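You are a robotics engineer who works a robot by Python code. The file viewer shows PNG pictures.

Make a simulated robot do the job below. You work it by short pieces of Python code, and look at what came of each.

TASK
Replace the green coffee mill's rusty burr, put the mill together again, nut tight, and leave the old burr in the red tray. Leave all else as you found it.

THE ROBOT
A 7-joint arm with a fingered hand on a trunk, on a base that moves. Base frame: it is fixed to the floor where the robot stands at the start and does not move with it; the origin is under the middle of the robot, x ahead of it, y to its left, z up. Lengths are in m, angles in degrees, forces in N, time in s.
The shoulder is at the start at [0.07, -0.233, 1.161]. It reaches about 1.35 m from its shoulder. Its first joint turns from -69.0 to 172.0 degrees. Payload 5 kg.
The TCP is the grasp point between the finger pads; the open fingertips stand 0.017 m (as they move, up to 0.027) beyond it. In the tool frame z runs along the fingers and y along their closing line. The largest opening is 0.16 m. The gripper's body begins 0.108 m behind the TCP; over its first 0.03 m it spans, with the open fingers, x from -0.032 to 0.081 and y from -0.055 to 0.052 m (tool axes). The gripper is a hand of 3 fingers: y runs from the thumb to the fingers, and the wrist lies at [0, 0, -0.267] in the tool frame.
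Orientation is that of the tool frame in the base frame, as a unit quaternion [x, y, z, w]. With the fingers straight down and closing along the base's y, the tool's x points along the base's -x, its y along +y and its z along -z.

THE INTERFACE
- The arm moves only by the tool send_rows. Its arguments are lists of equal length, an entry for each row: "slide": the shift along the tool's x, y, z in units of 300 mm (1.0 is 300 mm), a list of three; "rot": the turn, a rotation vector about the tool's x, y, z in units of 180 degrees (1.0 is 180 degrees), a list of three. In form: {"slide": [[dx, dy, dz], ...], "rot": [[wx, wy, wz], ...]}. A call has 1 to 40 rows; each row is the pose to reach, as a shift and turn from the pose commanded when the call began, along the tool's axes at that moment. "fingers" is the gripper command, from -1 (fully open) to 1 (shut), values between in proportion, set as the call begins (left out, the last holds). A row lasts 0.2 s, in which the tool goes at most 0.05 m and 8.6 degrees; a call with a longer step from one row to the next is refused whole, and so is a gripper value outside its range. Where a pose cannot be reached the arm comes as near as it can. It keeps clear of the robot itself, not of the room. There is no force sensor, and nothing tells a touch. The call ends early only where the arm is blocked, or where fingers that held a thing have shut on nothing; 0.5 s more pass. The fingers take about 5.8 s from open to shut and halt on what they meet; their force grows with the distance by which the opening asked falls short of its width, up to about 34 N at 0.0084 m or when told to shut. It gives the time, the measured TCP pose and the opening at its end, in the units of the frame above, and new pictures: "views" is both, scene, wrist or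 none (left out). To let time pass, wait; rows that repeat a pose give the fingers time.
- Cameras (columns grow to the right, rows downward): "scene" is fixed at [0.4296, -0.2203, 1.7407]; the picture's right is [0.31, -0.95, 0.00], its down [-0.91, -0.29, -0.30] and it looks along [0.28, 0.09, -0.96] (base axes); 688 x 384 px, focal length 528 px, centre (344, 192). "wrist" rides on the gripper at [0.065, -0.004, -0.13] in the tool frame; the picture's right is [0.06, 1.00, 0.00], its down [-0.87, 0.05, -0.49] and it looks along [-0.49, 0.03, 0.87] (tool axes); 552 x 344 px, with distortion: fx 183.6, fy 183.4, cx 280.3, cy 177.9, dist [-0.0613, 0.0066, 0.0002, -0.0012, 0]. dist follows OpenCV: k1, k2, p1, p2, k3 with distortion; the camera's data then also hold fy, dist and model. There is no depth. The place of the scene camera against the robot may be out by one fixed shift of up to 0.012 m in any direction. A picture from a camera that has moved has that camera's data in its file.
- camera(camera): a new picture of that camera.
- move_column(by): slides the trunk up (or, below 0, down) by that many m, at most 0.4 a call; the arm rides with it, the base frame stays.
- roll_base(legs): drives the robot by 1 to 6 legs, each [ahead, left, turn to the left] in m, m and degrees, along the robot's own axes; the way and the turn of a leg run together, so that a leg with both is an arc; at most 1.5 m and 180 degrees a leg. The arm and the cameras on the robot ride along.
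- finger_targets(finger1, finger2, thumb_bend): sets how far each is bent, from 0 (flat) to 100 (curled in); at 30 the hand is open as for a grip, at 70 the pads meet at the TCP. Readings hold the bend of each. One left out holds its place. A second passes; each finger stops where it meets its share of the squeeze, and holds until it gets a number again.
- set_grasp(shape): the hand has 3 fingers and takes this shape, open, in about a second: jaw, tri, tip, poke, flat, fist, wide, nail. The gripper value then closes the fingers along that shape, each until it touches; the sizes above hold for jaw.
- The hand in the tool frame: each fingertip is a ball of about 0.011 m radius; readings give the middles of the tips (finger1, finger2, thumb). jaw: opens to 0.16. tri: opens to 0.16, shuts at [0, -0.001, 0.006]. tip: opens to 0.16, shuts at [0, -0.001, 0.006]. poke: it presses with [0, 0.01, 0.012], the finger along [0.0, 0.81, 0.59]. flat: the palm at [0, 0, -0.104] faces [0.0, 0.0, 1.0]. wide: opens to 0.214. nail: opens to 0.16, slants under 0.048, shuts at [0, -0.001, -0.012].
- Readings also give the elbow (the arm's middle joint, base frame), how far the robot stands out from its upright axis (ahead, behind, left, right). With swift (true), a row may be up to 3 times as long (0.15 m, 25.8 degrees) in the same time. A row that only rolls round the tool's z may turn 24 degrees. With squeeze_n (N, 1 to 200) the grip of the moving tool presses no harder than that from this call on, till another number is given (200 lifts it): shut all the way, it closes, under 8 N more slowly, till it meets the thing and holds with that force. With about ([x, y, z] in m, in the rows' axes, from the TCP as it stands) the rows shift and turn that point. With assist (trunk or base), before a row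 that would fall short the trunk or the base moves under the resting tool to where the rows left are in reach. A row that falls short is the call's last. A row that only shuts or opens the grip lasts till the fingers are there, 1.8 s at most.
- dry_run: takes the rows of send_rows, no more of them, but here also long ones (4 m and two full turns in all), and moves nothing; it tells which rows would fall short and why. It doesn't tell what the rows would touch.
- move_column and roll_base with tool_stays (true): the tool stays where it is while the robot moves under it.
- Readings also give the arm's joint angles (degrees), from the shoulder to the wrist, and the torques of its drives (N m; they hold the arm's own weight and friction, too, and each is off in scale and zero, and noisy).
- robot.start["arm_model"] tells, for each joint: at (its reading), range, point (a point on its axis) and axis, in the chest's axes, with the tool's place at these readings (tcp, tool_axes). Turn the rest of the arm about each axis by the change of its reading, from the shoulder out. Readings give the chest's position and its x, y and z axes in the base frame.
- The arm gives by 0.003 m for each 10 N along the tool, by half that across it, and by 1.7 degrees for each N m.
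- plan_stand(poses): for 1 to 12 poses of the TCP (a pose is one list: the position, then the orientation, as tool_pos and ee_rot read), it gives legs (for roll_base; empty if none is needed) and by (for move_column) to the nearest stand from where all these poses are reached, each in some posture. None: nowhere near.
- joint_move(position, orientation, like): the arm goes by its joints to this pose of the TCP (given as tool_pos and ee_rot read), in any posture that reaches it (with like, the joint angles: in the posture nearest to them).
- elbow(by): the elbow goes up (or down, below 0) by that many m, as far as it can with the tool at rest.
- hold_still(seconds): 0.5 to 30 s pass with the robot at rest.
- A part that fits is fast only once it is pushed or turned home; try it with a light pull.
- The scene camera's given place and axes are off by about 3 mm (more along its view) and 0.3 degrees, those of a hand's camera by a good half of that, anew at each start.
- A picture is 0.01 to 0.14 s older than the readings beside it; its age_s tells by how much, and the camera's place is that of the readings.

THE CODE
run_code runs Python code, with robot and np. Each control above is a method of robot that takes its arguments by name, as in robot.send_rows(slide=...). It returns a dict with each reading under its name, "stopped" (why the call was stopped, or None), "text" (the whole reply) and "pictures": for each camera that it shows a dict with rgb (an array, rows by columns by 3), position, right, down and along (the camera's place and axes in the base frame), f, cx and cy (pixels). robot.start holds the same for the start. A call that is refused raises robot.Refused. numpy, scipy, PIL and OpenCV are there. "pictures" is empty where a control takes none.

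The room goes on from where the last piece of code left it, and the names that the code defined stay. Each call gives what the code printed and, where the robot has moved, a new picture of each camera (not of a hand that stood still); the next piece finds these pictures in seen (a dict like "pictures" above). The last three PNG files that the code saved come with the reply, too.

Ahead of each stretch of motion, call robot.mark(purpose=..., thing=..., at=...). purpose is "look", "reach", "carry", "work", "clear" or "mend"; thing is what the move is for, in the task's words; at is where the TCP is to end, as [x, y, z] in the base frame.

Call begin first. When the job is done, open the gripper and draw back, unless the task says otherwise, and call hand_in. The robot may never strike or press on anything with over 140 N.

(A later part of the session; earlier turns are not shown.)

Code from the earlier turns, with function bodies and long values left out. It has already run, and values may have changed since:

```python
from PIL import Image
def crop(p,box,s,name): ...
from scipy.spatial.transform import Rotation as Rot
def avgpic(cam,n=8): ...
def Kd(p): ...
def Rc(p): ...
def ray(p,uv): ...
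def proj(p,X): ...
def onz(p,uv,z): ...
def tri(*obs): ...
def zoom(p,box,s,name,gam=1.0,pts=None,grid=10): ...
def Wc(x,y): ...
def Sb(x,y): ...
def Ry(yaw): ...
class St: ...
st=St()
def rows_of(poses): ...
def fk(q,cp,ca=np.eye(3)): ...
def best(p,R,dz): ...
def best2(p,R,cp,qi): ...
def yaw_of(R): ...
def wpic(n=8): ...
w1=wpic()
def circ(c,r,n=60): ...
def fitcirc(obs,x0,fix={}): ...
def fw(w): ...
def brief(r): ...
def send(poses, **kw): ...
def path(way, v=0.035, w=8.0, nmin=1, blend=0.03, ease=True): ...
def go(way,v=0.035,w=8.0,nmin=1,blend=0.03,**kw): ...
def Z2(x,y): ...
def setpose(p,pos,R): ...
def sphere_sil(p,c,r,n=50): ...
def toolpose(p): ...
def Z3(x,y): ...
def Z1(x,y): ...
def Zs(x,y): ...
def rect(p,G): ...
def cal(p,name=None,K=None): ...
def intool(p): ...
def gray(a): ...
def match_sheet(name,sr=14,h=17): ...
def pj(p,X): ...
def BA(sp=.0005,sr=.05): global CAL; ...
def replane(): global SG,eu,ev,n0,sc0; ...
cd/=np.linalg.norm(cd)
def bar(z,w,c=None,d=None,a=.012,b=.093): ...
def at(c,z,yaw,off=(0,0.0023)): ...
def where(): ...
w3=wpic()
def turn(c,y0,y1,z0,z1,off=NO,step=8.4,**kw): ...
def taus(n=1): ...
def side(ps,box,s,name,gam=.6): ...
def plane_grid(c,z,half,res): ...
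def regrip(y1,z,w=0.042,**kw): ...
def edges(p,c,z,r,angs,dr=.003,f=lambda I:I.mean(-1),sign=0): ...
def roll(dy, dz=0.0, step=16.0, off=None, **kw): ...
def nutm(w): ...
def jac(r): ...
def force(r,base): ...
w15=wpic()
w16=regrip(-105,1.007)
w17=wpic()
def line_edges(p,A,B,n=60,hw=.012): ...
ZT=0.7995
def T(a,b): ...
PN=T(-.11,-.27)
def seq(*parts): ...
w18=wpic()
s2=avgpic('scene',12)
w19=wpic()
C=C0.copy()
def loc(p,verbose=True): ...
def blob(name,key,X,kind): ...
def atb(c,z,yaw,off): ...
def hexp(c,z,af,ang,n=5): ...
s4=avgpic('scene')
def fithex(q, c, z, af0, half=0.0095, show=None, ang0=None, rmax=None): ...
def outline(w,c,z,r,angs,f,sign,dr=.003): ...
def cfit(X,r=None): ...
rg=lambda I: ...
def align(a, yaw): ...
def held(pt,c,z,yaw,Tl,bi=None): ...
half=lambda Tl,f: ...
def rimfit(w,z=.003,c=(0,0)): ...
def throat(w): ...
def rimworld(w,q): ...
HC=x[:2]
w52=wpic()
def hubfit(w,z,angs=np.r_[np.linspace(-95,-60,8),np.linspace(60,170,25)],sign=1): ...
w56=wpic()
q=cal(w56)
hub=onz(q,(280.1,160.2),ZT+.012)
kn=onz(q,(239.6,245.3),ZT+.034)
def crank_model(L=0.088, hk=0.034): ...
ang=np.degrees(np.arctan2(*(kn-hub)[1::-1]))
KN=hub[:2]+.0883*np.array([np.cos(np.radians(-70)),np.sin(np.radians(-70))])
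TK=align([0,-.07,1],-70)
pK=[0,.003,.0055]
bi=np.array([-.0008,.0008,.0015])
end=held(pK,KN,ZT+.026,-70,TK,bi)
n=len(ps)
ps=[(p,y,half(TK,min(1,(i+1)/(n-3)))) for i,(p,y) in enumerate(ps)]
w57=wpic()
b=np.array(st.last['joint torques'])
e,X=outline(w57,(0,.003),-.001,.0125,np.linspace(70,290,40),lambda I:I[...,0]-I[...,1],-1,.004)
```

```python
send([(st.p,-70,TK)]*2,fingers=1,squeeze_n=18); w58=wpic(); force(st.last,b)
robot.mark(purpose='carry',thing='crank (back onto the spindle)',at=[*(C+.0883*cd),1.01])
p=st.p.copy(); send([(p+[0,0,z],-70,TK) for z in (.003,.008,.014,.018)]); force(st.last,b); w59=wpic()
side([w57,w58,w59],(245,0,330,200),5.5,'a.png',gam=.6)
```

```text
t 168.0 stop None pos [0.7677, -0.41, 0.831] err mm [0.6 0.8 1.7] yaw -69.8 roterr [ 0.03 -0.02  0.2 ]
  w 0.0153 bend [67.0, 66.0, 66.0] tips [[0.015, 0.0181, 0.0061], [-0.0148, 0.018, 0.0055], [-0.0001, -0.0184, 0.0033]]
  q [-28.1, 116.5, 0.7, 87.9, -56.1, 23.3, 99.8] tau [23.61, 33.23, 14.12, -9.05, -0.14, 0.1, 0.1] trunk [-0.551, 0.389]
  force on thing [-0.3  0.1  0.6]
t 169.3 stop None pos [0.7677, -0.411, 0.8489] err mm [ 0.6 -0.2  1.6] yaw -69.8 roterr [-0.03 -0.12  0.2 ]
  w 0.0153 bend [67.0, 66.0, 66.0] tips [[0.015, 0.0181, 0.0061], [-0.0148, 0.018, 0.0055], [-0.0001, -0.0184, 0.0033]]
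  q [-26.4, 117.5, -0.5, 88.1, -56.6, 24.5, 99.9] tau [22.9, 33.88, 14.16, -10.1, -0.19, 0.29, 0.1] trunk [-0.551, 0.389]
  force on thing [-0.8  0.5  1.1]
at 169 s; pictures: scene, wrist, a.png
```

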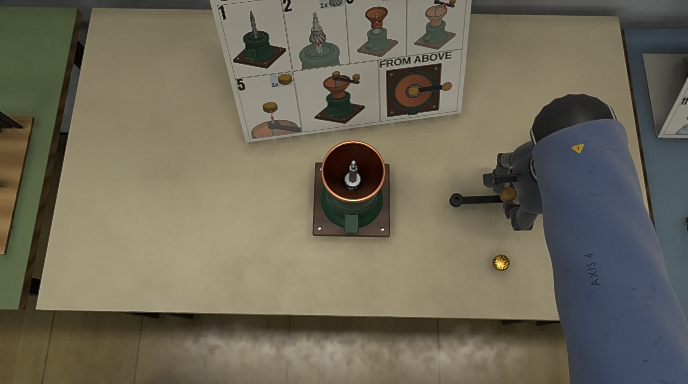

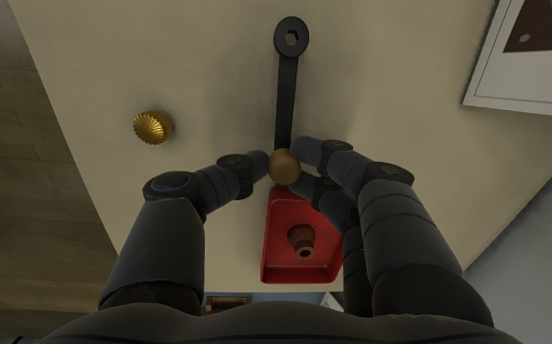

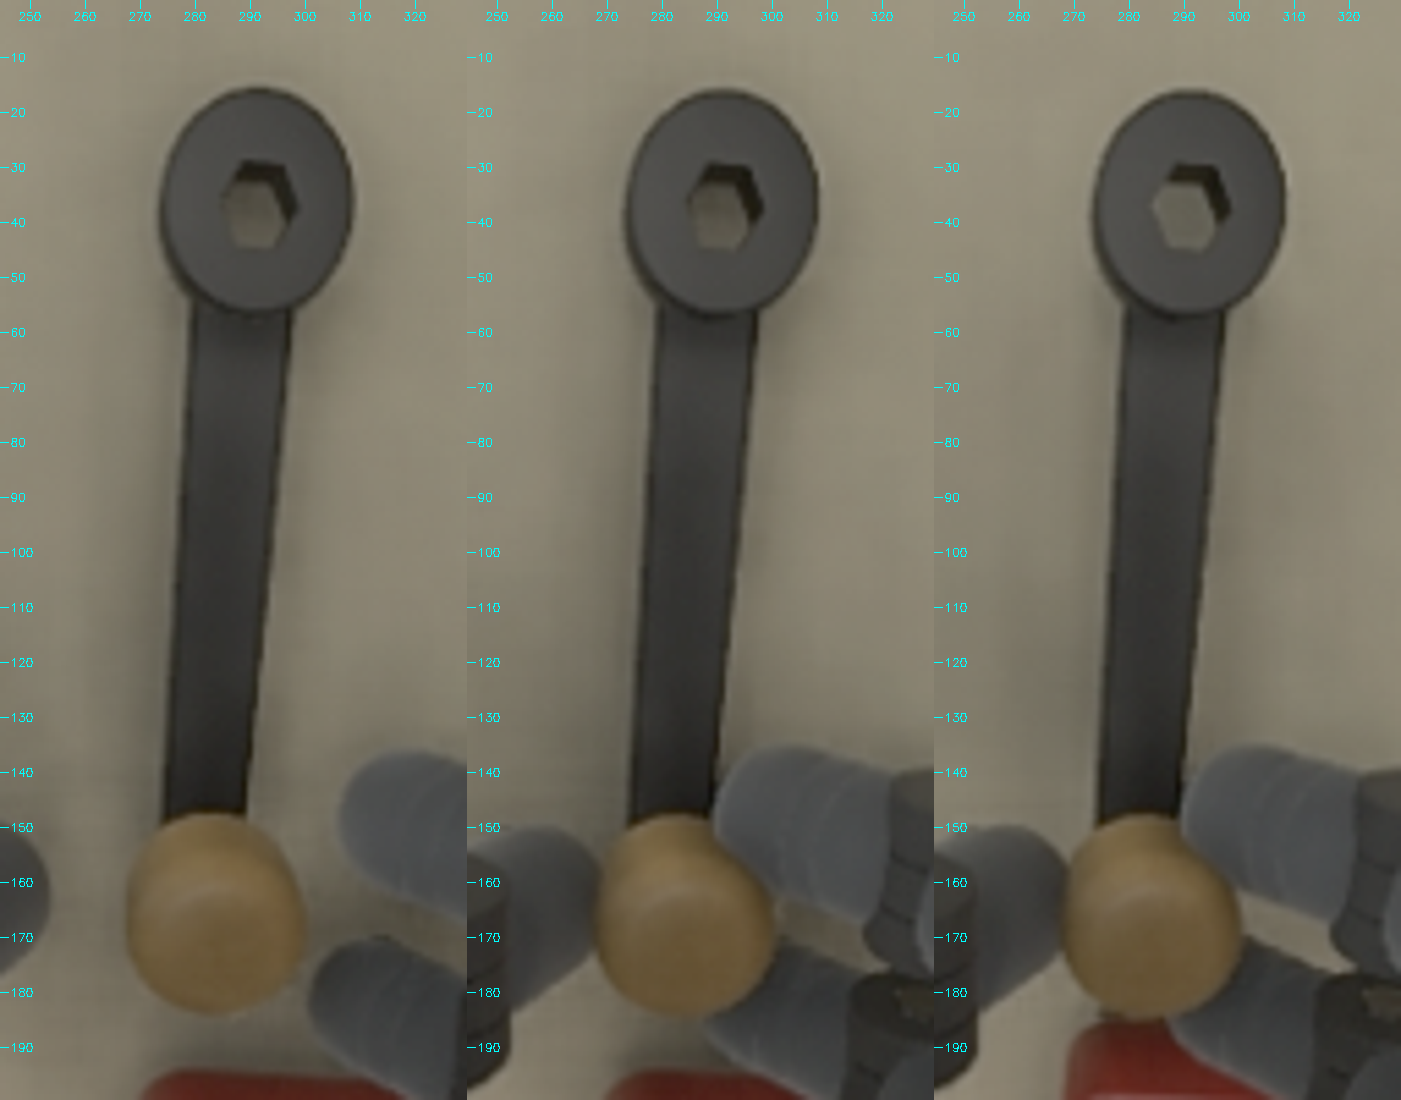

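```python
def hubtop(w,z):
    e,X=outline(w,(.087,.002),z,.0118,np.linspace(-70,135,40),lambda I:I[...,0],1,.003); return cfit(X)[0]
q=cal(w57); Xt=q['R'].T@(onz(q,(291.2,36.8),ZT+.012)-q['P']); print(Xt)
print([hubtop(w,Xt[2]) for w in (w57,w58,w59)])
aK=np.array([0,-.073,1.]);aK/=np.linalg.norm(aK)
ht=np.r_[hubtop(w59,Xt[2]+.0003)[:2]/1000,Xt[2]+.0003]; pC=ht+.012*aK
e,X=outline(w59,(0,.003),-.001,.0125,np.r_[np.linspace(170,245,20),np.linspace(70,100,10)],lambda I:I[...,0]-I[...,2],-1,.004); kt=np.r_[cfit(X,.0128)[0]/1000,-.001]; print(kt)
kt=np.array([-.0012,.0042,-.001])
yC=-73.5
for it in range(3):
    TC=align(aK,yC); v=TC@Ry(yC)@(kt-ht); yC+=-73.7-np.degrees(np.arctan2(v[1],v[0]))
TC=align(aK,yC); print(pC,yC)
BI=np.array([-.0011,.0002,.0015])
end=held(pC,C,1.007,yC,TC)
ps=seq(([(np.r_[st.p[:2],end[0][2]+.02],-72),(end[0]+[0,0,.02],yC),(end[0],yC)],dict(v=.03,blend=.05))); n=len(ps)
ps=[(p,y,align(aK,y)) for p,y in ps]
print(np.array([np.r_[np.linalg.norm((p[0]+p[2]@Ry(p[1])@pC)[:2]-C),(p[0]+p[2]@Ry(p[1])@pC)[2]] for p in ps]).T)
send(ps,dry=True); send(ps); w60=wpic(12); q60=loc(w60); b=np.array(st.last['joint torques']); print(hubtop(w60,ht[2]))
print('hub bottom',(q60['P']+q60['R']@pC-np.r_[C,0])*1000)
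SP=np.vstack([hexp(C,.989,.008,16.5),circ((*C,1.001),.0022,16)])
zoom(w60,(265,8,320,68),16,'a.png',gam=.6,pts=proj(q60,SP),grid=5)
```

```text
[0.0879 0.0028 0.0201]
[array([87.7502,  2.8468, 11.9404]), array([87.5298,  2.6308, 11.9485]), array([87.5028,  2.6814, 11.8983])]
[-0.0011  0.0038 -0.001 ]
[0.0875 0.0018 0.0324] -73.66502222159396
[[0.1901 0.1901 0.1901 0.1901 0.1901 0.1901 0.1842 0.1627 0.1339 0.1048
  0.0757 0.0466 0.0175 0.0011 0.0011]
 [0.8297 0.8588 0.888  0.9171 0.9462 0.9754 1.0036 1.0221 1.0255 1.0255
  1.0255 1.0255 1.0239 1.0157 1.0055]]
every row is in reach
fingertips at the last pose, as now bent (base frame): [[0.724, -0.209, 1.035], [0.733, -0.238, 1.035], [0.693, -0.234, 1.034]]
t 172.7 stop None pos [0.7114, -0.229, 1.0386] err mm [1.1 0.8 0.9] yaw -73.8 roterr [-0.04  0.16 -0.14]
  w 0.0153 bend [67.0, 67.0, 66.0] tips [[0.015, 0.0181, 0.0061], [-0.0148, 0.018, 0.0055], [-0.0001, -0.0185, 0.0041]]
  q [-13.8, 126.6, 8.9, 105.0, -68.0, 29.6, 120.5] tau [21.75, 28.18, 14.41, -11.02, -0.09, 0.18, 0.14] trunk [-0.551, 0.389]
  loc n 14 ['scFR'] P [ 0.7095 -0.2292  1.0393] vs cmd mm [-0.86  0.63  1.67] rot [-0.2   0.11 -0.21] rms 0.37
[86.993   2.2727 13.3131]
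hub bottom [   0.4885    0.3922 1006.9121]
at 173 s; pictures: scene, wrist, a.png
```

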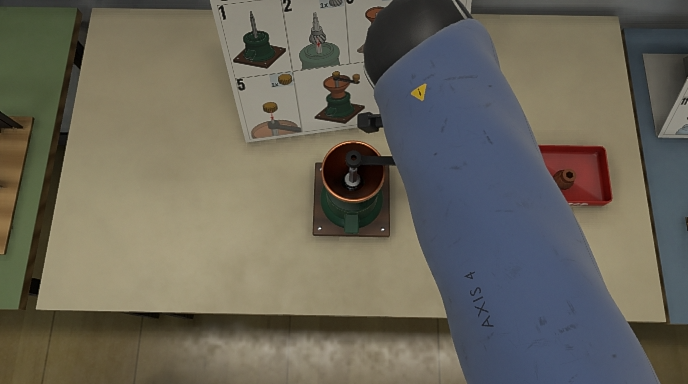

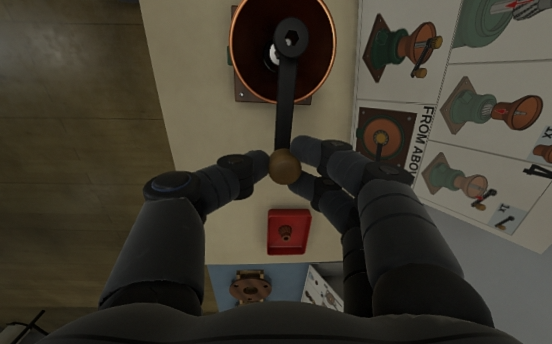

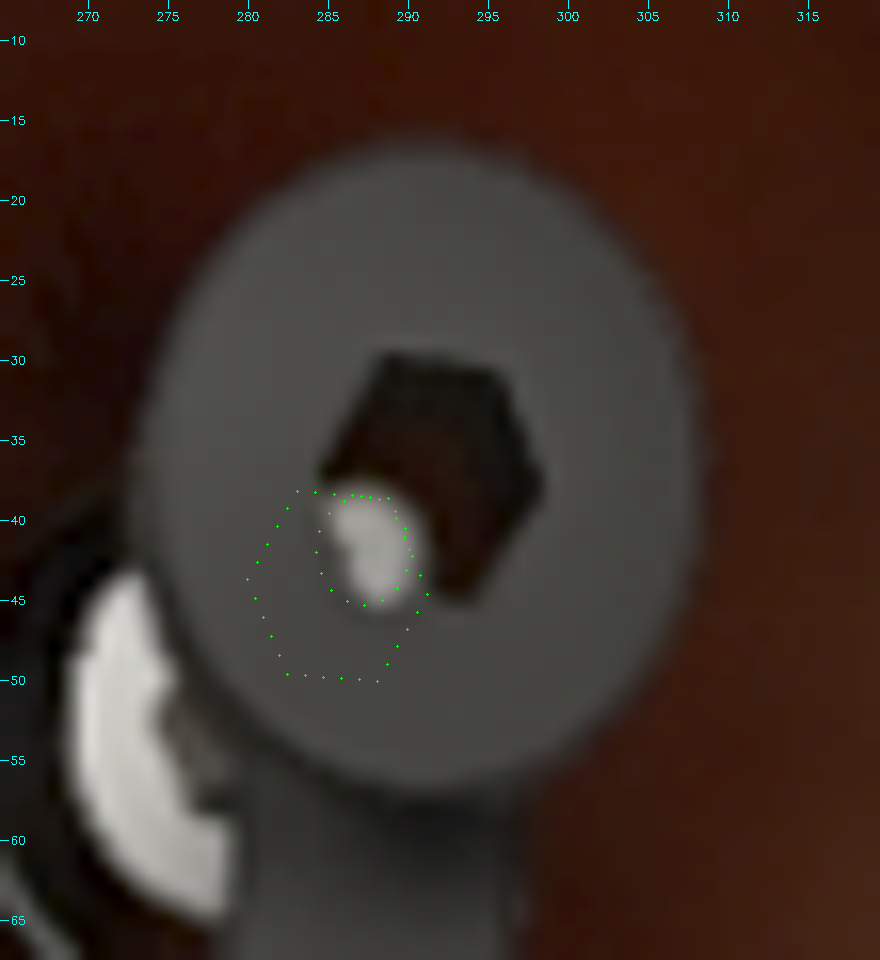

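```python
BI=np.array([-.0009,.0003,.0016])
send([held(pC,C,z,yC,TC) for z in (1.004,1.0,.996,.993,.9905,.9885,.9865,.985)]); force(st.last,b); w61=wpic(12); q61=loc(w61)
print('hub bottom',(q61['P']+q61['R']@pC-np.r_[C,0])*1000)
side([w60,w61],(265,8,320,68),13,'a.png',gam=.6)
```

```text
t 174.6 stop None pos [0.7119, -0.2288, 1.0174] err mm [1.8 1.1 1.8] yaw -73.8 roterr [-0.04  0.16 -0.14]
  w 0.0153 bend [67.0, 67.0, 66.0] tips [[0.015, 0.0181, 0.0061], [-0.0148, 0.018, 0.0055], [-0.0001, -0.0185, 0.0041]]
  q [-14.7, 125.9, 8.1, 105.8, -66.3, 28.1, 121.2] tau [22.09, 28.48, 14.28, -11.4, -0.1, 0.01, 0.04] trunk [-0.551, 0.389]
  force on thing [ 0.4 -0.5  0.3]
  loc n 13 ['scFR'] P [ 0.7092 -0.2302  1.0175] vs cmd mm [-0.93 -0.32  1.92] rot [ 0.01  0.08 -0.08] rms 0.27
hub bottom [  0.0571  -0.584  985.3565]
at 175 s; pictures: scene, wrist, a.png
```

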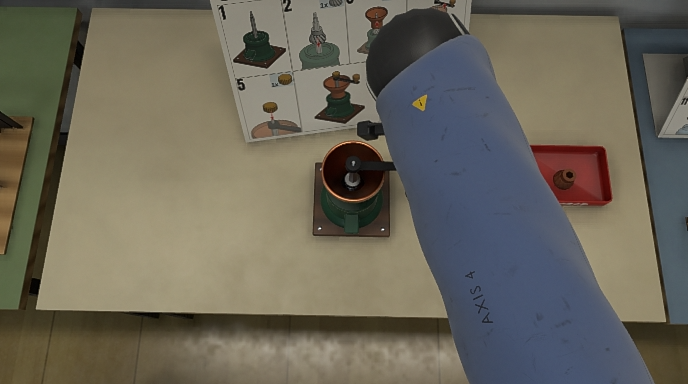

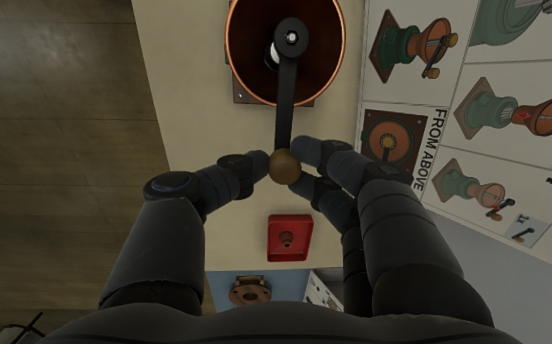

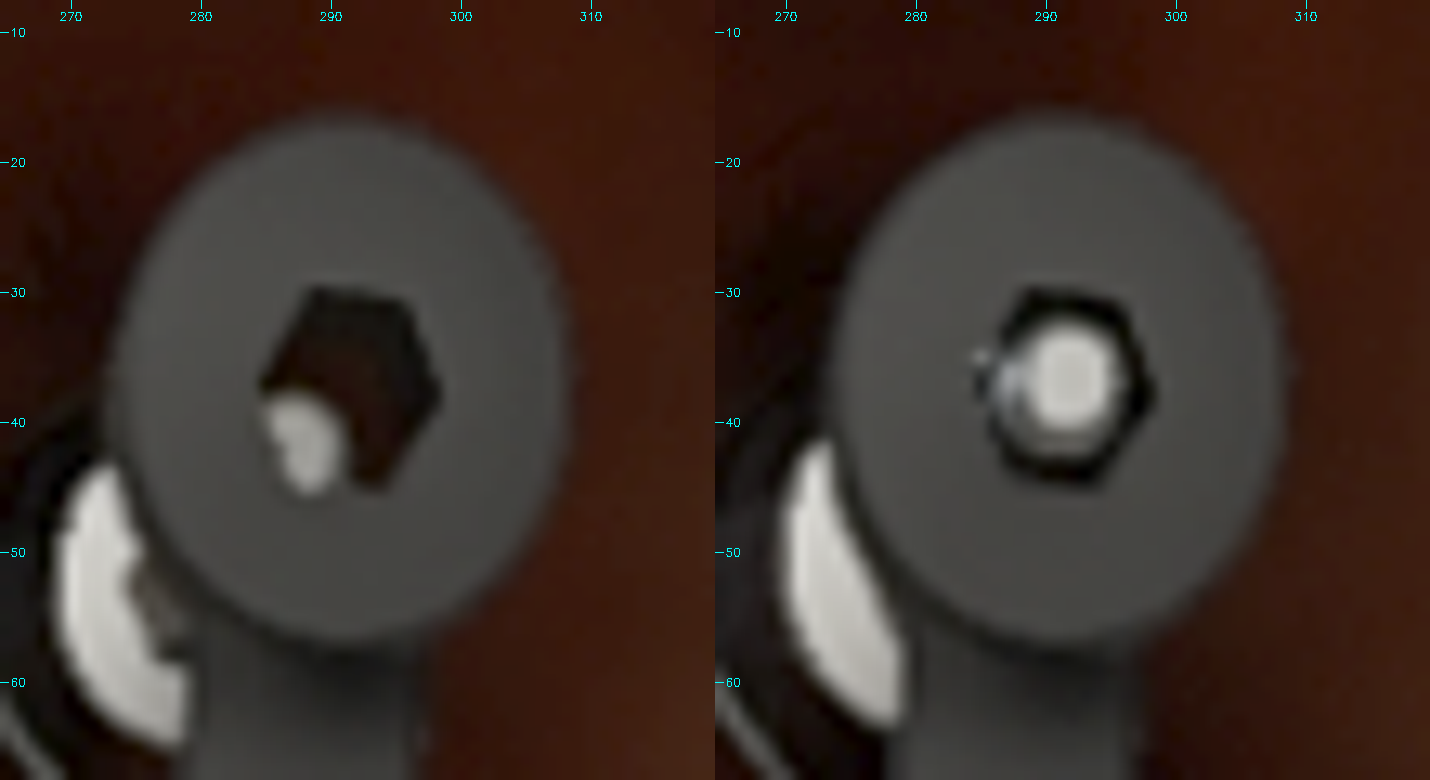

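```python
BI=np.array([-.0009,.0001,.0018])
send([held(pC,C,z,yC,TC) for z in (.983,.9805,.9785,.977)]); force(st.last,b); w62=wpic(12); q62=loc(w62)
print('hub bottom',(q62['P']+q62['R']@pC-np.r_[C,0])*1000)
side([w61,w62],(265,8,320,68),12,'a.png',gam=.6)
s6=avgpic('scene',12); side([s2,s6],(338,150,385,192),15,'b.png',gam=.5)
```

```text
t 175.7 stop None pos [0.7109, -0.2289, 1.0081] err mm [0.8 0.8 0.7] yaw -73.8 roterr [-0.04  0.16 -0.14]
  w 0.0143 bend [67.0, 66.0, 66.0] tips [[0.0149, 0.0176, 0.0061], [-0.0148, 0.018, 0.0055], [0.0002, -0.0193, 0.0054]]
  q [-15.2, 125.5, 8.0, 106.0, -65.9, 27.4, 121.4] tau [22.14, 28.7, 14.39, -10.44, -0.12, 0.05, 0.17] trunk [-0.551, 0.389]
  force on thing [ 0.2 -0.3  0.2]
  loc n 13 ['scFR'] P [ 0.7096 -0.2301  1.0088] vs cmd mm [-0.56 -0.44  1.4 ] rot [ 0.02  0.01 -0.03] rms 0.33
hub bottom [  0.3755  -0.5183 976.6264]
at 176 s; pictures: scene, wrist, a.png, b.png
```

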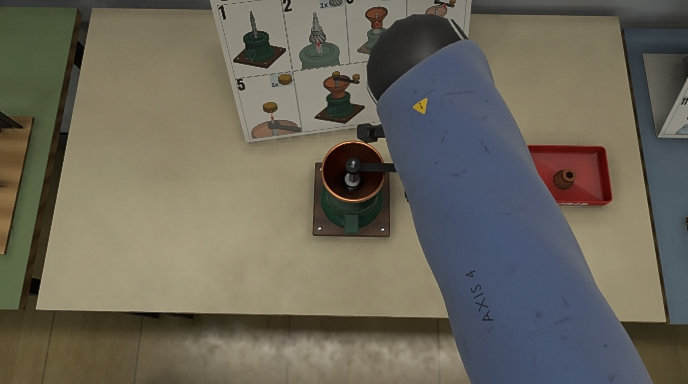

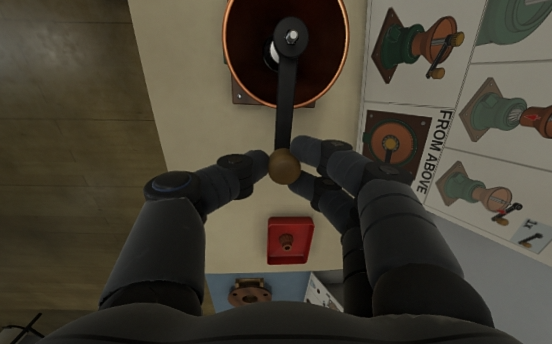

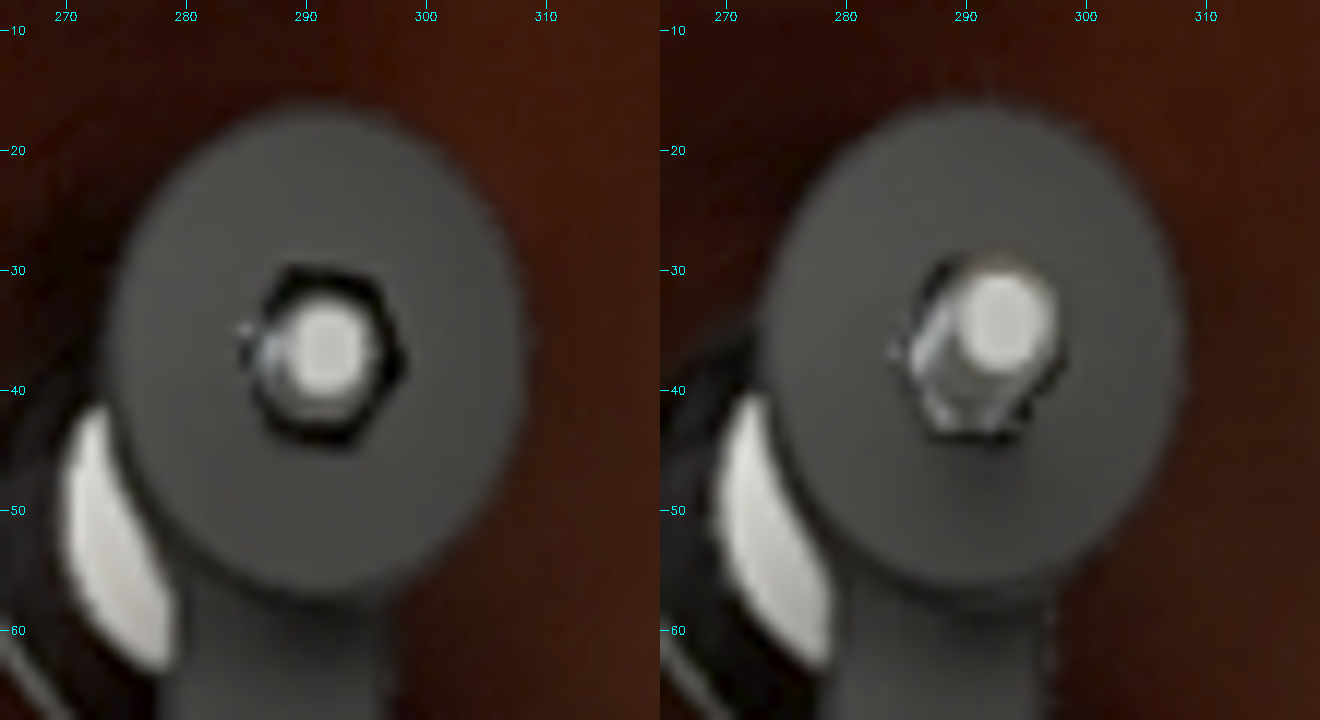

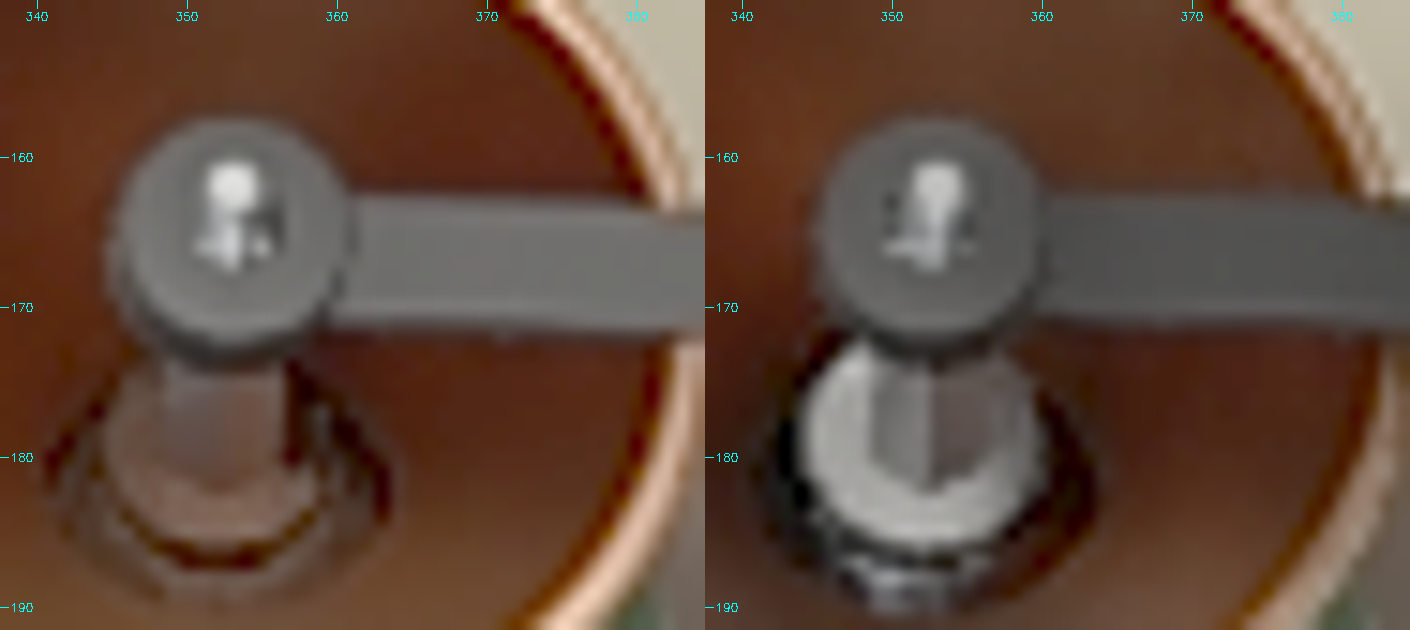

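```python
robot.mark(purpose='clear',thing='crank',at=[*st.p[:2],1.05])
send([held(pC,C,.9775,yC,TC)]*3,fingers=fw(0.04)); w63=wpic(); q63=loc(w63)
cs=cal(s4); e=edges(cs,PN,.807,.0145,np.linspace(0,360,40),dr=.004,f=lambda I:I[...,2],sign=1); x,_=fitcirc([(cs,e)],[*PN,.807,.0145],{2:.807}); print(x); NC=x[:2]
ims=[]
for w,box in ((w57,(110,105,175,162)),(w52,(115,135,175,192))):
    q=cal(w); Mn=np.vstack([circ((*NC,ZT),.014),circ((*NC,ZT+.013),.014),[[*NC,ZT+.013]]])
    zoom(w,box,12,'a.png',gam=.7,pts=proj(q,Mn),grid=5); ims.append(np.array(Image.open('a.png')))
Image.fromarray(np.hstack(ims)).save('a.png')
side([w16,w18,w19],(258,135,308,195),10,'b.png')
```

```text
t 177.3 stop None pos [0.7108, -0.2289, 1.0084] err mm [0.7 0.8 0.5] yaw -73.8 roterr [-0.04  0.16 -0.14]
  w 0.0402 bend [60.0, 60.0, 60.0] tips [[0.0149, 0.0298, 0.0065], [-0.0153, 0.0309, 0.007], [-0.0004, -0.0319, 0.0055]]
  q [-15.1, 125.5, 8.0, 106.0, -65.9, 27.5, 121.5] tau [21.43, 28.76, 14.23, -10.67, -0.12, 0.05, 0.13] trunk [-0.551, 0.389]
  loc n 13 ['scFR'] P [ 0.7095 -0.2301  1.0091] vs cmd mm [-0.67 -0.43  1.26] rot [ 0.02 -0.   -0.06] rms 0.29
[ 0.6577 -0.4332  0.807   0.0144]
at 177 s; pictures: scene, wrist, a.png, b.png
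```

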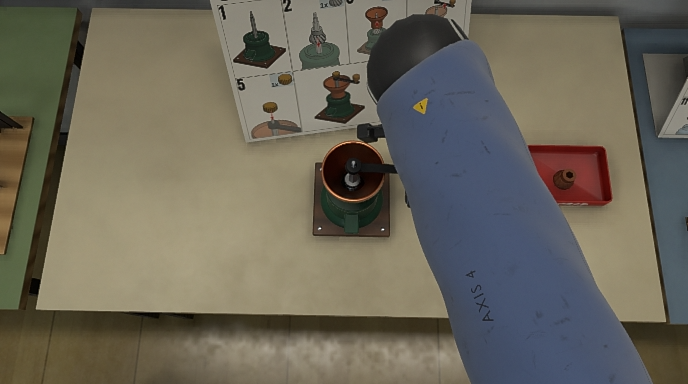

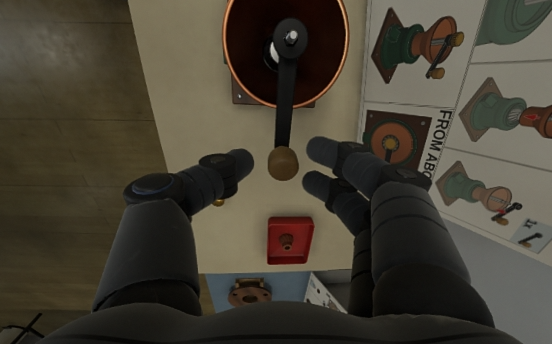

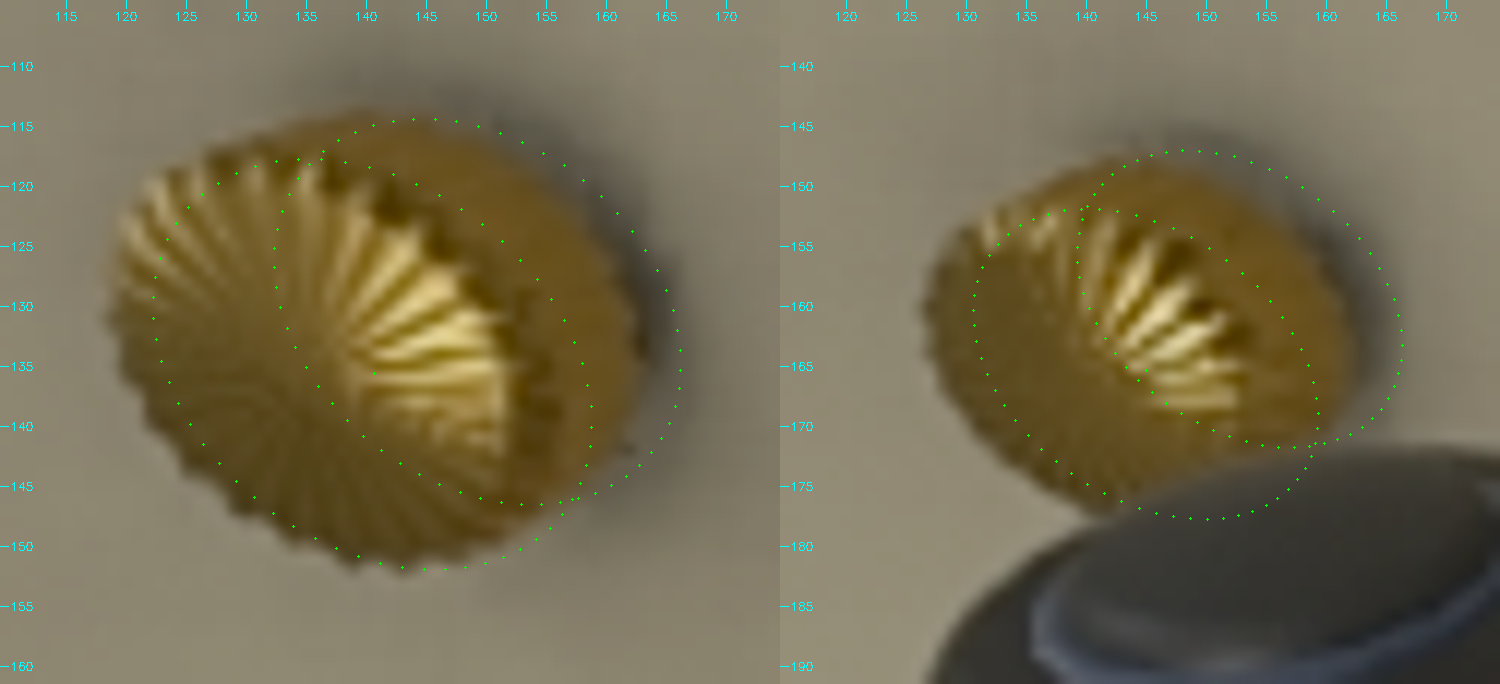

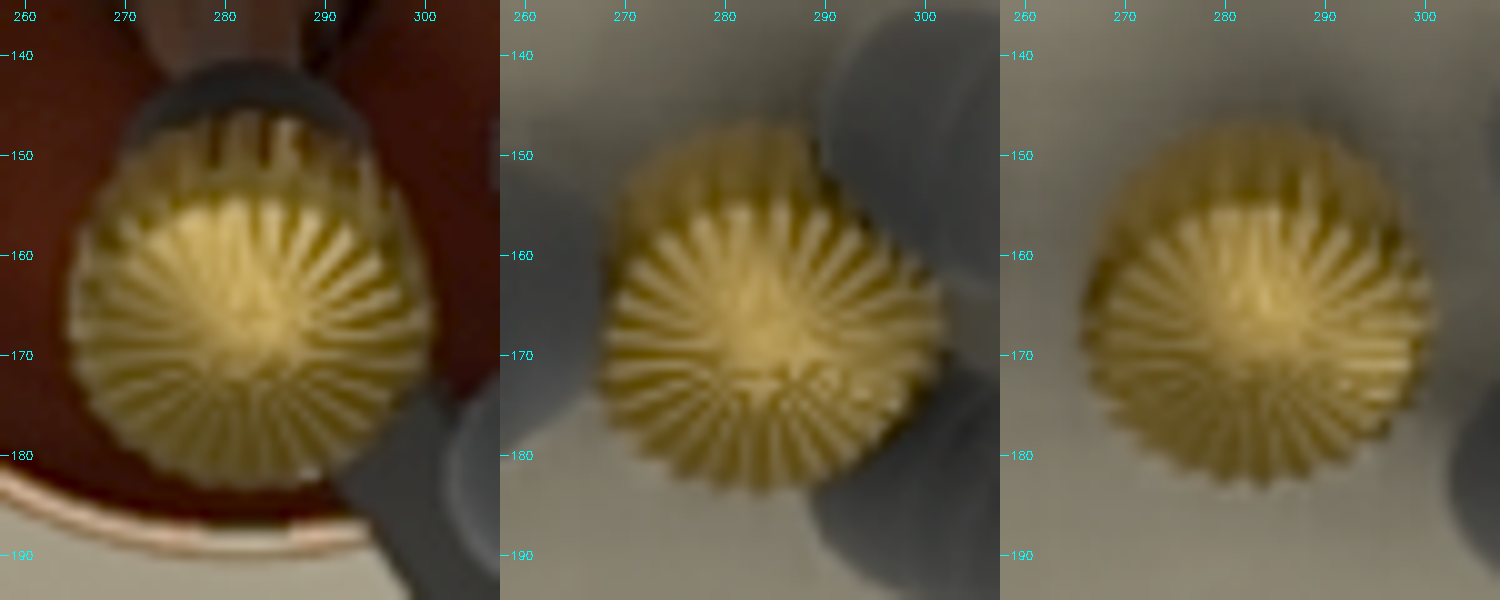

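```python
robot.mark(purpose='reach',thing='nut',at=[0.6618,-0.4344,0.817])
pn=np.array([0.6612,-0.4342])
ps=seq(([(st.p+[0,0,0.045],yC+12),(np.r_[(st.p[:2]+pn)/2,1.045],-20),(np.r_[pn,.95],45),(np.r_[pn,.85],90),(np.r_[pn,.825],90)],dict(v=.03,w=8.2,blend=.04)))
ps=[(p,y,half(align(aK,y),float(np.clip(1-(i-1)/8,0,1)))) for i,(p,y) in enumerate(ps)]
print(np.array([np.r_[np.linalg.norm(p[0][:2]-st.p[:2]),p[0][2],p[1]] for p in ps]).T)
send(ps); b=np.array(st.last['joint torques']); w64=wpic(); where()
def nutfit(w,z):
    e,X=outline(w,(0,.0025),z,.0143,np.r_[np.linspace(75,105,10),np.linspace(170,245,25)],lambda I:I[...,1]-I[...,2],-1,.003); return cfit(X,.0143)[0]
def nutfull(w,z):
    e,X=outline(w,(0,.0025),z,.0143,np.linspace(80,280,50),lambda I:I[...,1]-I[...,2],-1,.003); return cfit(X)[0]
print(nutfull(w19,.004),nutfull(w16,.003),nutfull(w3,.003),nutfull(w64,.013),nutfit(w18,.003))
s7=avgpic('scene',12); side([s2,s7],(335,148,425,195),8,'b.png',gam=.5)
```

```text
[[  0.       0.0041   0.0192   0.0385   0.0583   0.078    0.0965   0.1124
    0.1258   0.1385   0.1512   0.1638   0.1765   0.1892   0.2006   0.2077
    0.2102   0.2103   0.2103   0.2103   0.2103   0.2103   0.2103]
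 [  1.0222   1.0449   1.0508   1.05     1.0485   1.047    1.0437   1.0367
    1.0263   1.0149   1.0034   0.992    0.9805   0.9691   0.957    0.943
    0.9267   0.9093   0.8919   0.8745   0.8547   0.835    0.825 ]
 [-69.8427 -62.0765 -54.2409 -46.4052 -38.5695 -30.7339 -22.8982 -15.0625
   -7.2269   0.6088   8.4445  16.2801  24.1158  31.9515  39.7871  47.6228
   55.4584  63.2941  71.1298  78.9654  86.8011  90.      90.    ]]
t 182.6 stop None pos [0.6605, -0.4335, 0.8268] err mm [-0.7  0.7  1.8] yaw 90.3 roterr [0.08 0.08 0.32]
  w 0.0402 bend [60.0, 60.0, 60.0] tips [[0.0149, 0.0298, 0.0065], [-0.0153, 0.0309, 0.007], [-0.0004, -0.0319, 0.0055]]
  q [-19.8, 129.8, -27.0, 100.6, -33.9, 28.2, -50.1] tau [20.11, 32.55, 8.22, -11.57, -0.34, 0.21, 0.16] trunk [-0.551, 0.389]
  cam-based [ 0.6601 -0.4338  0.8269] err mm [-1.07  0.42  1.88] yaw 90.17 roterr [0.23 0.17 0.17]
[-2.4969  3.1129 13.363 ] [-1.2745  2.7196 14.4485] [-1.1564  3.3333 14.3284] [-2.4623  3.3894 13.746 ] [-1.7283  3.6844]
at 183 s; pictures: scene, wrist, b.png
```

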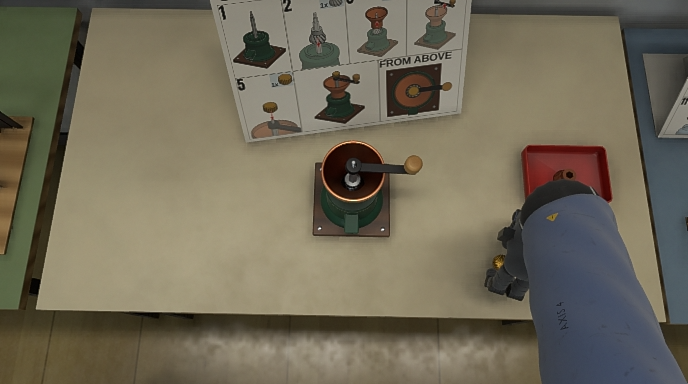

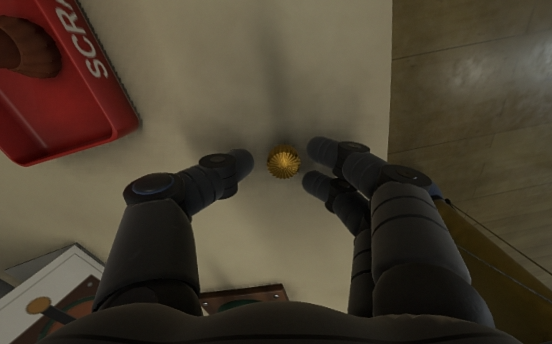

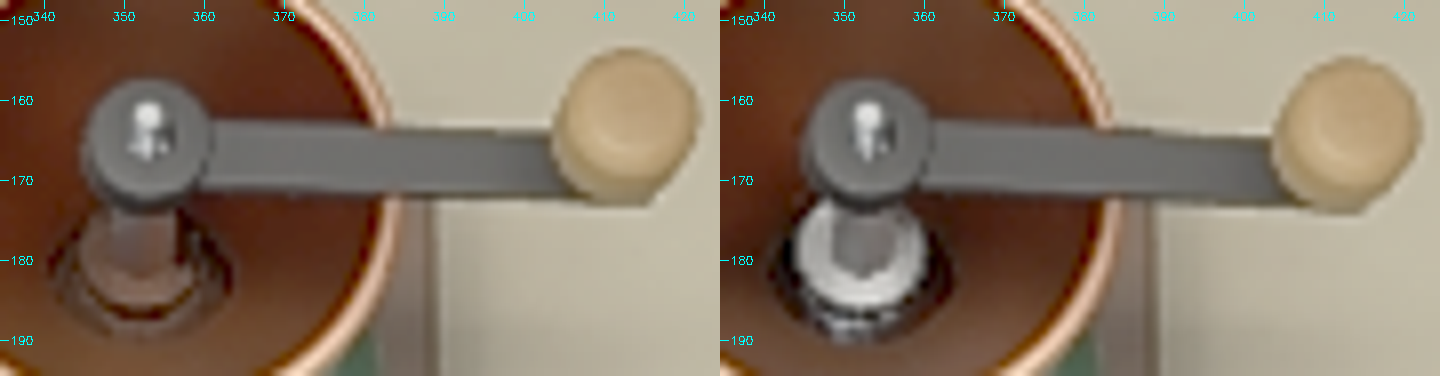

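```python
p=st.p+st.R@[-.0005,.0003,0]
send([(np.r_[p[:2],z],90) for z in (.819,.815,.8125)],fingers=fw(.036)); force(st.last,b); w65=wpic()
send([(st.p,st.yaw)]*2,fingers=1,squeeze_n=9); force(st.last,b); w66=wpic()
robot.mark(purpose='carry',thing='nut (back onto the stud)',at=[*C,1.012])
send([(np.r_[p[:2],z],90) for z in (.815,.818,.822)]); force(st.last,b); w67=wpic()
side([w65,w66,w67],(255,130,310,195),9,'a.png')
```

```text
t 183.6 stop None pos [0.6607, -0.4328, 0.8181] err mm [-0.2  0.9  5.6] yaw 90.2 roterr [0.08 0.24 0.16]
  w 0.0356 bend [62.0, 62.0, 61.0] tips [[0.0147, 0.0263, 0.0056], [-0.0154, 0.0279, 0.0063], [0.0003, -0.0293, 0.0032]]
  q [-20.8, 129.3, -26.4, 100.4, -33.8, 27.7, -50.0] tau [17.24, 28.24, 6.72, -8.43, -0.13, -0.14, 0.08] trunk [-0.551, 0.389]
  force on thing [ 1.2 -0.4 -8.9]
t 185.1 stop None pos [0.6613, -0.432, 0.8175] err mm [0.4 1.7 5. ] yaw 90.2 roterr [-0.   -0.16  0.16]
  w 0.0198 bend [67.0, 66.0, 65.0] tips [[0.0156, 0.0167, 0.0059], [-0.0153, 0.0186, 0.0054], [0.0004, -0.0209, 0.0033]]
  q [-20.5, 129.2, -26.6, 100.5, -33.6, 27.3, -50.0] tau [16.64, 27.82, 5.46, -6.59, -0.7, 0.44, 0.1] trunk [-0.551, 0.389]
  force on thing [-1.5  0.1 -8.9]
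t 186.1 stop None pos [0.6612, -0.4327, 0.8244] err mm [0.3 1.  2.4] yaw 90.2 roterr [0.   0.16 0.16]
  w 0.0196 bend [67.0, 66.0, 65.0] tips [[0.0156, 0.0167, 0.0059], [-0.0153, 0.0186, 0.0054], [0.0004, -0.0209, 0.0033]]
  q [-19.9, 129.6, -26.8, 100.8, -34.0, 27.9, -50.0] tau [20.55, 32.73, 8.63, -11.8, -0.4, 0.22, 0.08] trunk [-0.551, 0.389]
  force on thing [-0.1 -0.   1. ]
at 186 s; pictures: scene, wrist, a.png
```

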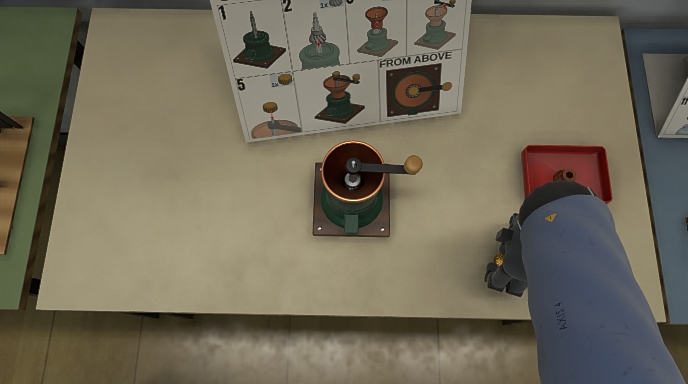

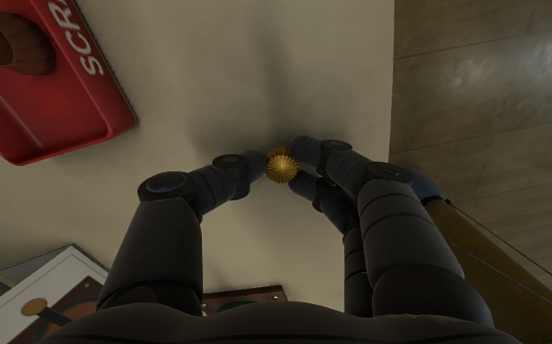

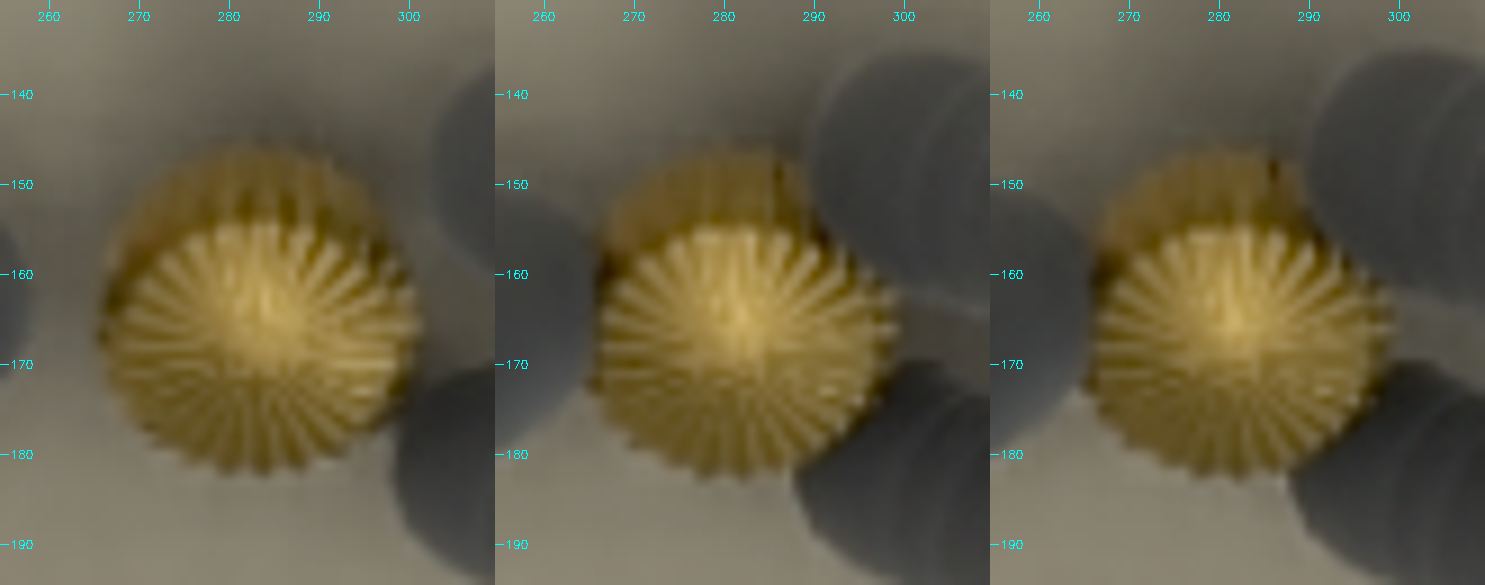

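```python
pN=np.array([-.0003,.0016,.0178]); I3=np.eye(3); BI=np.array([-.0006,.0005,.0017])
end=held(pN,C,1.006,220,I3)
ps=seq(([(np.r_[st.p[:2],1.0],150),(np.r_[T(-.07,-.13),1.06],180),(np.r_[end[0][:2],1.055],215),(end[0],220)],dict(v=.028,w=8,blend=.05)))
kp=C+.0883*cd
print(np.array([np.r_[np.linalg.norm(p[0][:2]-kp),p[0][2],p[1]] for p in ps]).T)
send(ps,dry=True); send(ps); w68=wpic(12); q68=loc(w68); b220=np.array(st.last['joint torques'])
print('nut bottom',(q68['P']+q68['R']@pN-np.r_[C,0])*1000)
side([w17,w68],(250,110,315,195),11,'a.png')
```

```text
[[  0.2113   0.2113   0.2113   0.2113   0.2113   0.2113   0.2101   0.2019
    0.1842   0.1615   0.1384   0.116    0.0939   0.0723   0.0534   0.0425
    0.0468   0.0635   0.0845   0.0892   0.0892]
 [  0.8334   0.8563   0.8791   0.902    0.9248   0.9477   0.9703   0.9914
    1.0096   1.0217   1.032    1.0422   1.0507   1.0561   1.0584   1.0579
    1.057    1.0553   1.0483   1.0315   1.0221]
 [ 93.8507 101.5521 109.2536 116.955  124.6564 132.3578 140.0593 147.7607
  155.1373 160.8407 166.0001 171.1749 176.6285 182.4813 188.6357 194.9654
  201.3146 207.7624 214.77   218.5662 220.    ]]
every row is in reach
fingertips at the last pose, as now bent (base frame): [[0.711, -0.146, 1.018], [0.69, -0.167, 1.018], [0.675, -0.127, 1.02]]
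t 190.8 stop None pos [0.6882, -0.1437, 1.0237] err mm [-0.2 -0.2  1.6] yaw -140.1 roterr [ 0.32  0.12 -0.12]
  w 0.0196 bend [67.0, 66.0, 65.0] tips [[0.0156, 0.0167, 0.0059], [-0.0153, 0.0186, 0.0054], [0.0004, -0.0209, 0.0033]]
  q [-17.8, 137.6, 6.5, 110.5, -55.3, 35.2, -160.4] tau [24.66, 22.86, 11.91, -13.19, -0.27, 0.08, 0.16] trunk [-0.551, 0.389]
  loc n 6 ['scBL', 'scBR'] P [ 0.6872 -0.1431  1.0231] vs cmd mm [-1.2   0.34  1.04] rot [ 0.23  0.21 -0.06] rms 0.42
nut bottom [  -0.6694   -0.0867 1005.3325]
at 191 s; pictures: scene, wrist, a.png
```

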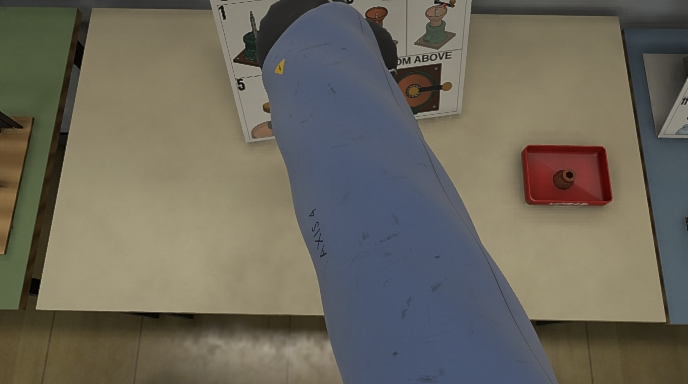

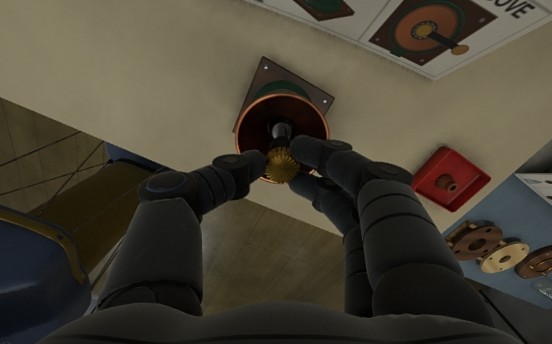

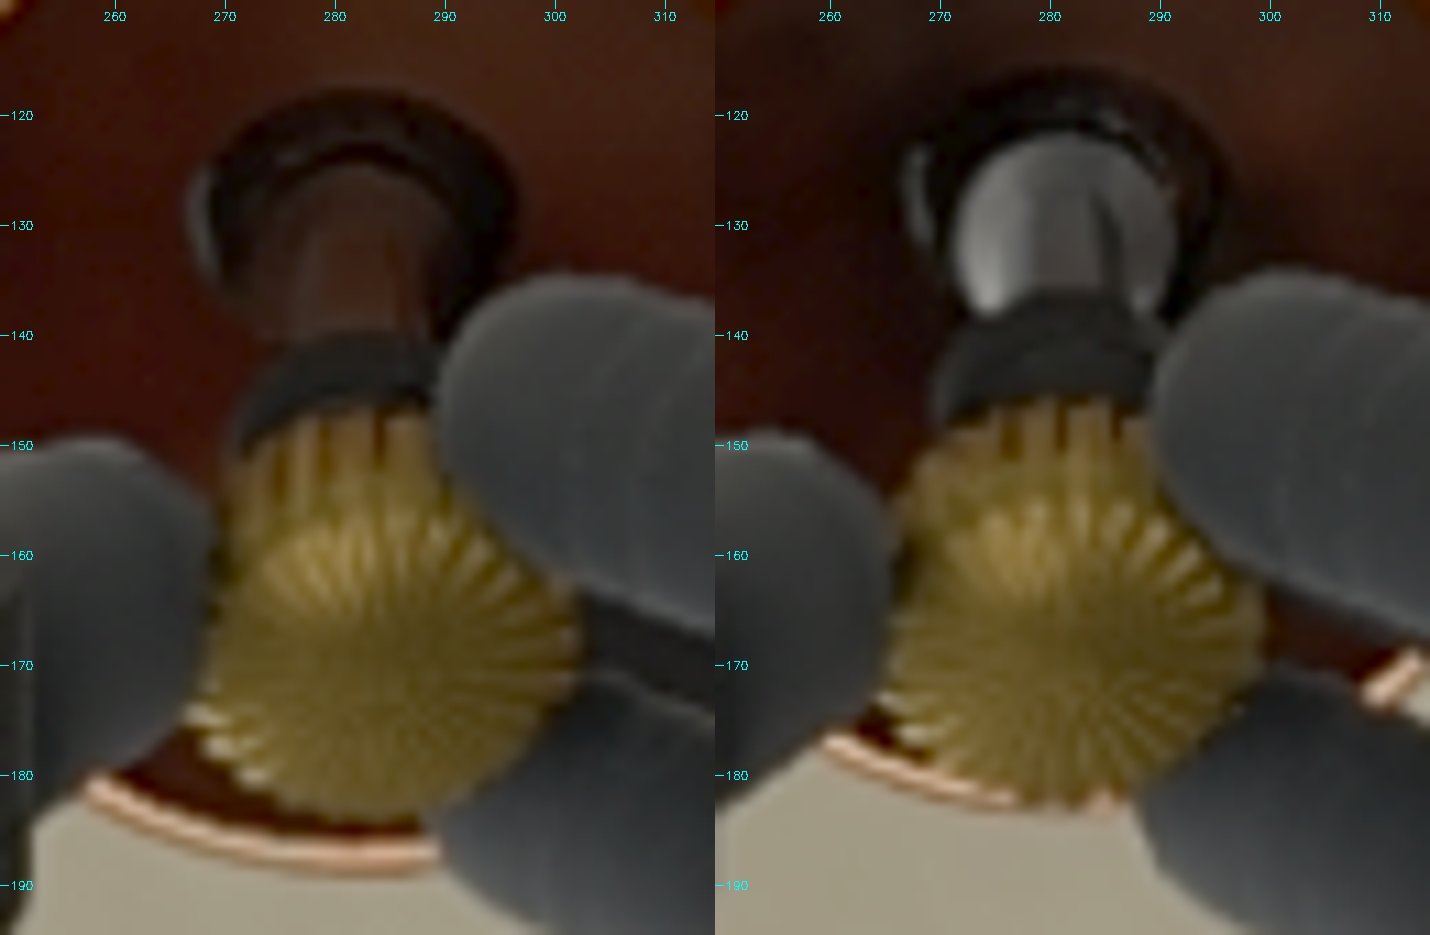

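```python
BI=np.array([-.001,.0004,.0014])
send([held(pN,C,z,220,I3) for z in (1.004,1.002,1.0,.998,.996,.994,.992,.991)]); force(st.last,b220); w69=wpic(12); q69=loc(w69)
print('nut bottom',(q69['P']+q69['R']@pN-np.r_[C,0])*1000); nutm(w69)
side([w15,w69],(250,110,315,195),11,'a.png')
```

```text
t 192.8 stop None pos [0.6898, -0.1429, 1.0115] err mm [1.  0.5 4.1] yaw -140.2 roterr [ 0.32  0.12 -0.23]
  w 0.0184 bend [67.0, 66.0, 65.0] tips [[0.0156, 0.0167, 0.0059], [-0.0153, 0.0186, 0.0054], [0.0002, -0.0224, 0.0057]]
  q [-18.8, 137.2, 6.5, 110.7, -54.6, 34.2, -159.9] tau [22.75, 22.92, 10.63, -12.04, -0.53, 0.28, 0.13] trunk [-0.551, 0.389]
  force on thing [-1.1 -0.3 -2.6]
  loc n 6 ['scBL', 'scBR'] P [ 0.6888 -0.1427  1.011 ] vs cmd mm [0.03 0.69 3.62] rot [ 0.26  0.2  -0.2 ] rms 0.53
nut bottom [  0.9578   0.3703 993.2069]
nut far 181.64 vs rim -4.80
at 193 s; pictures: scene, wrist, a.png
```

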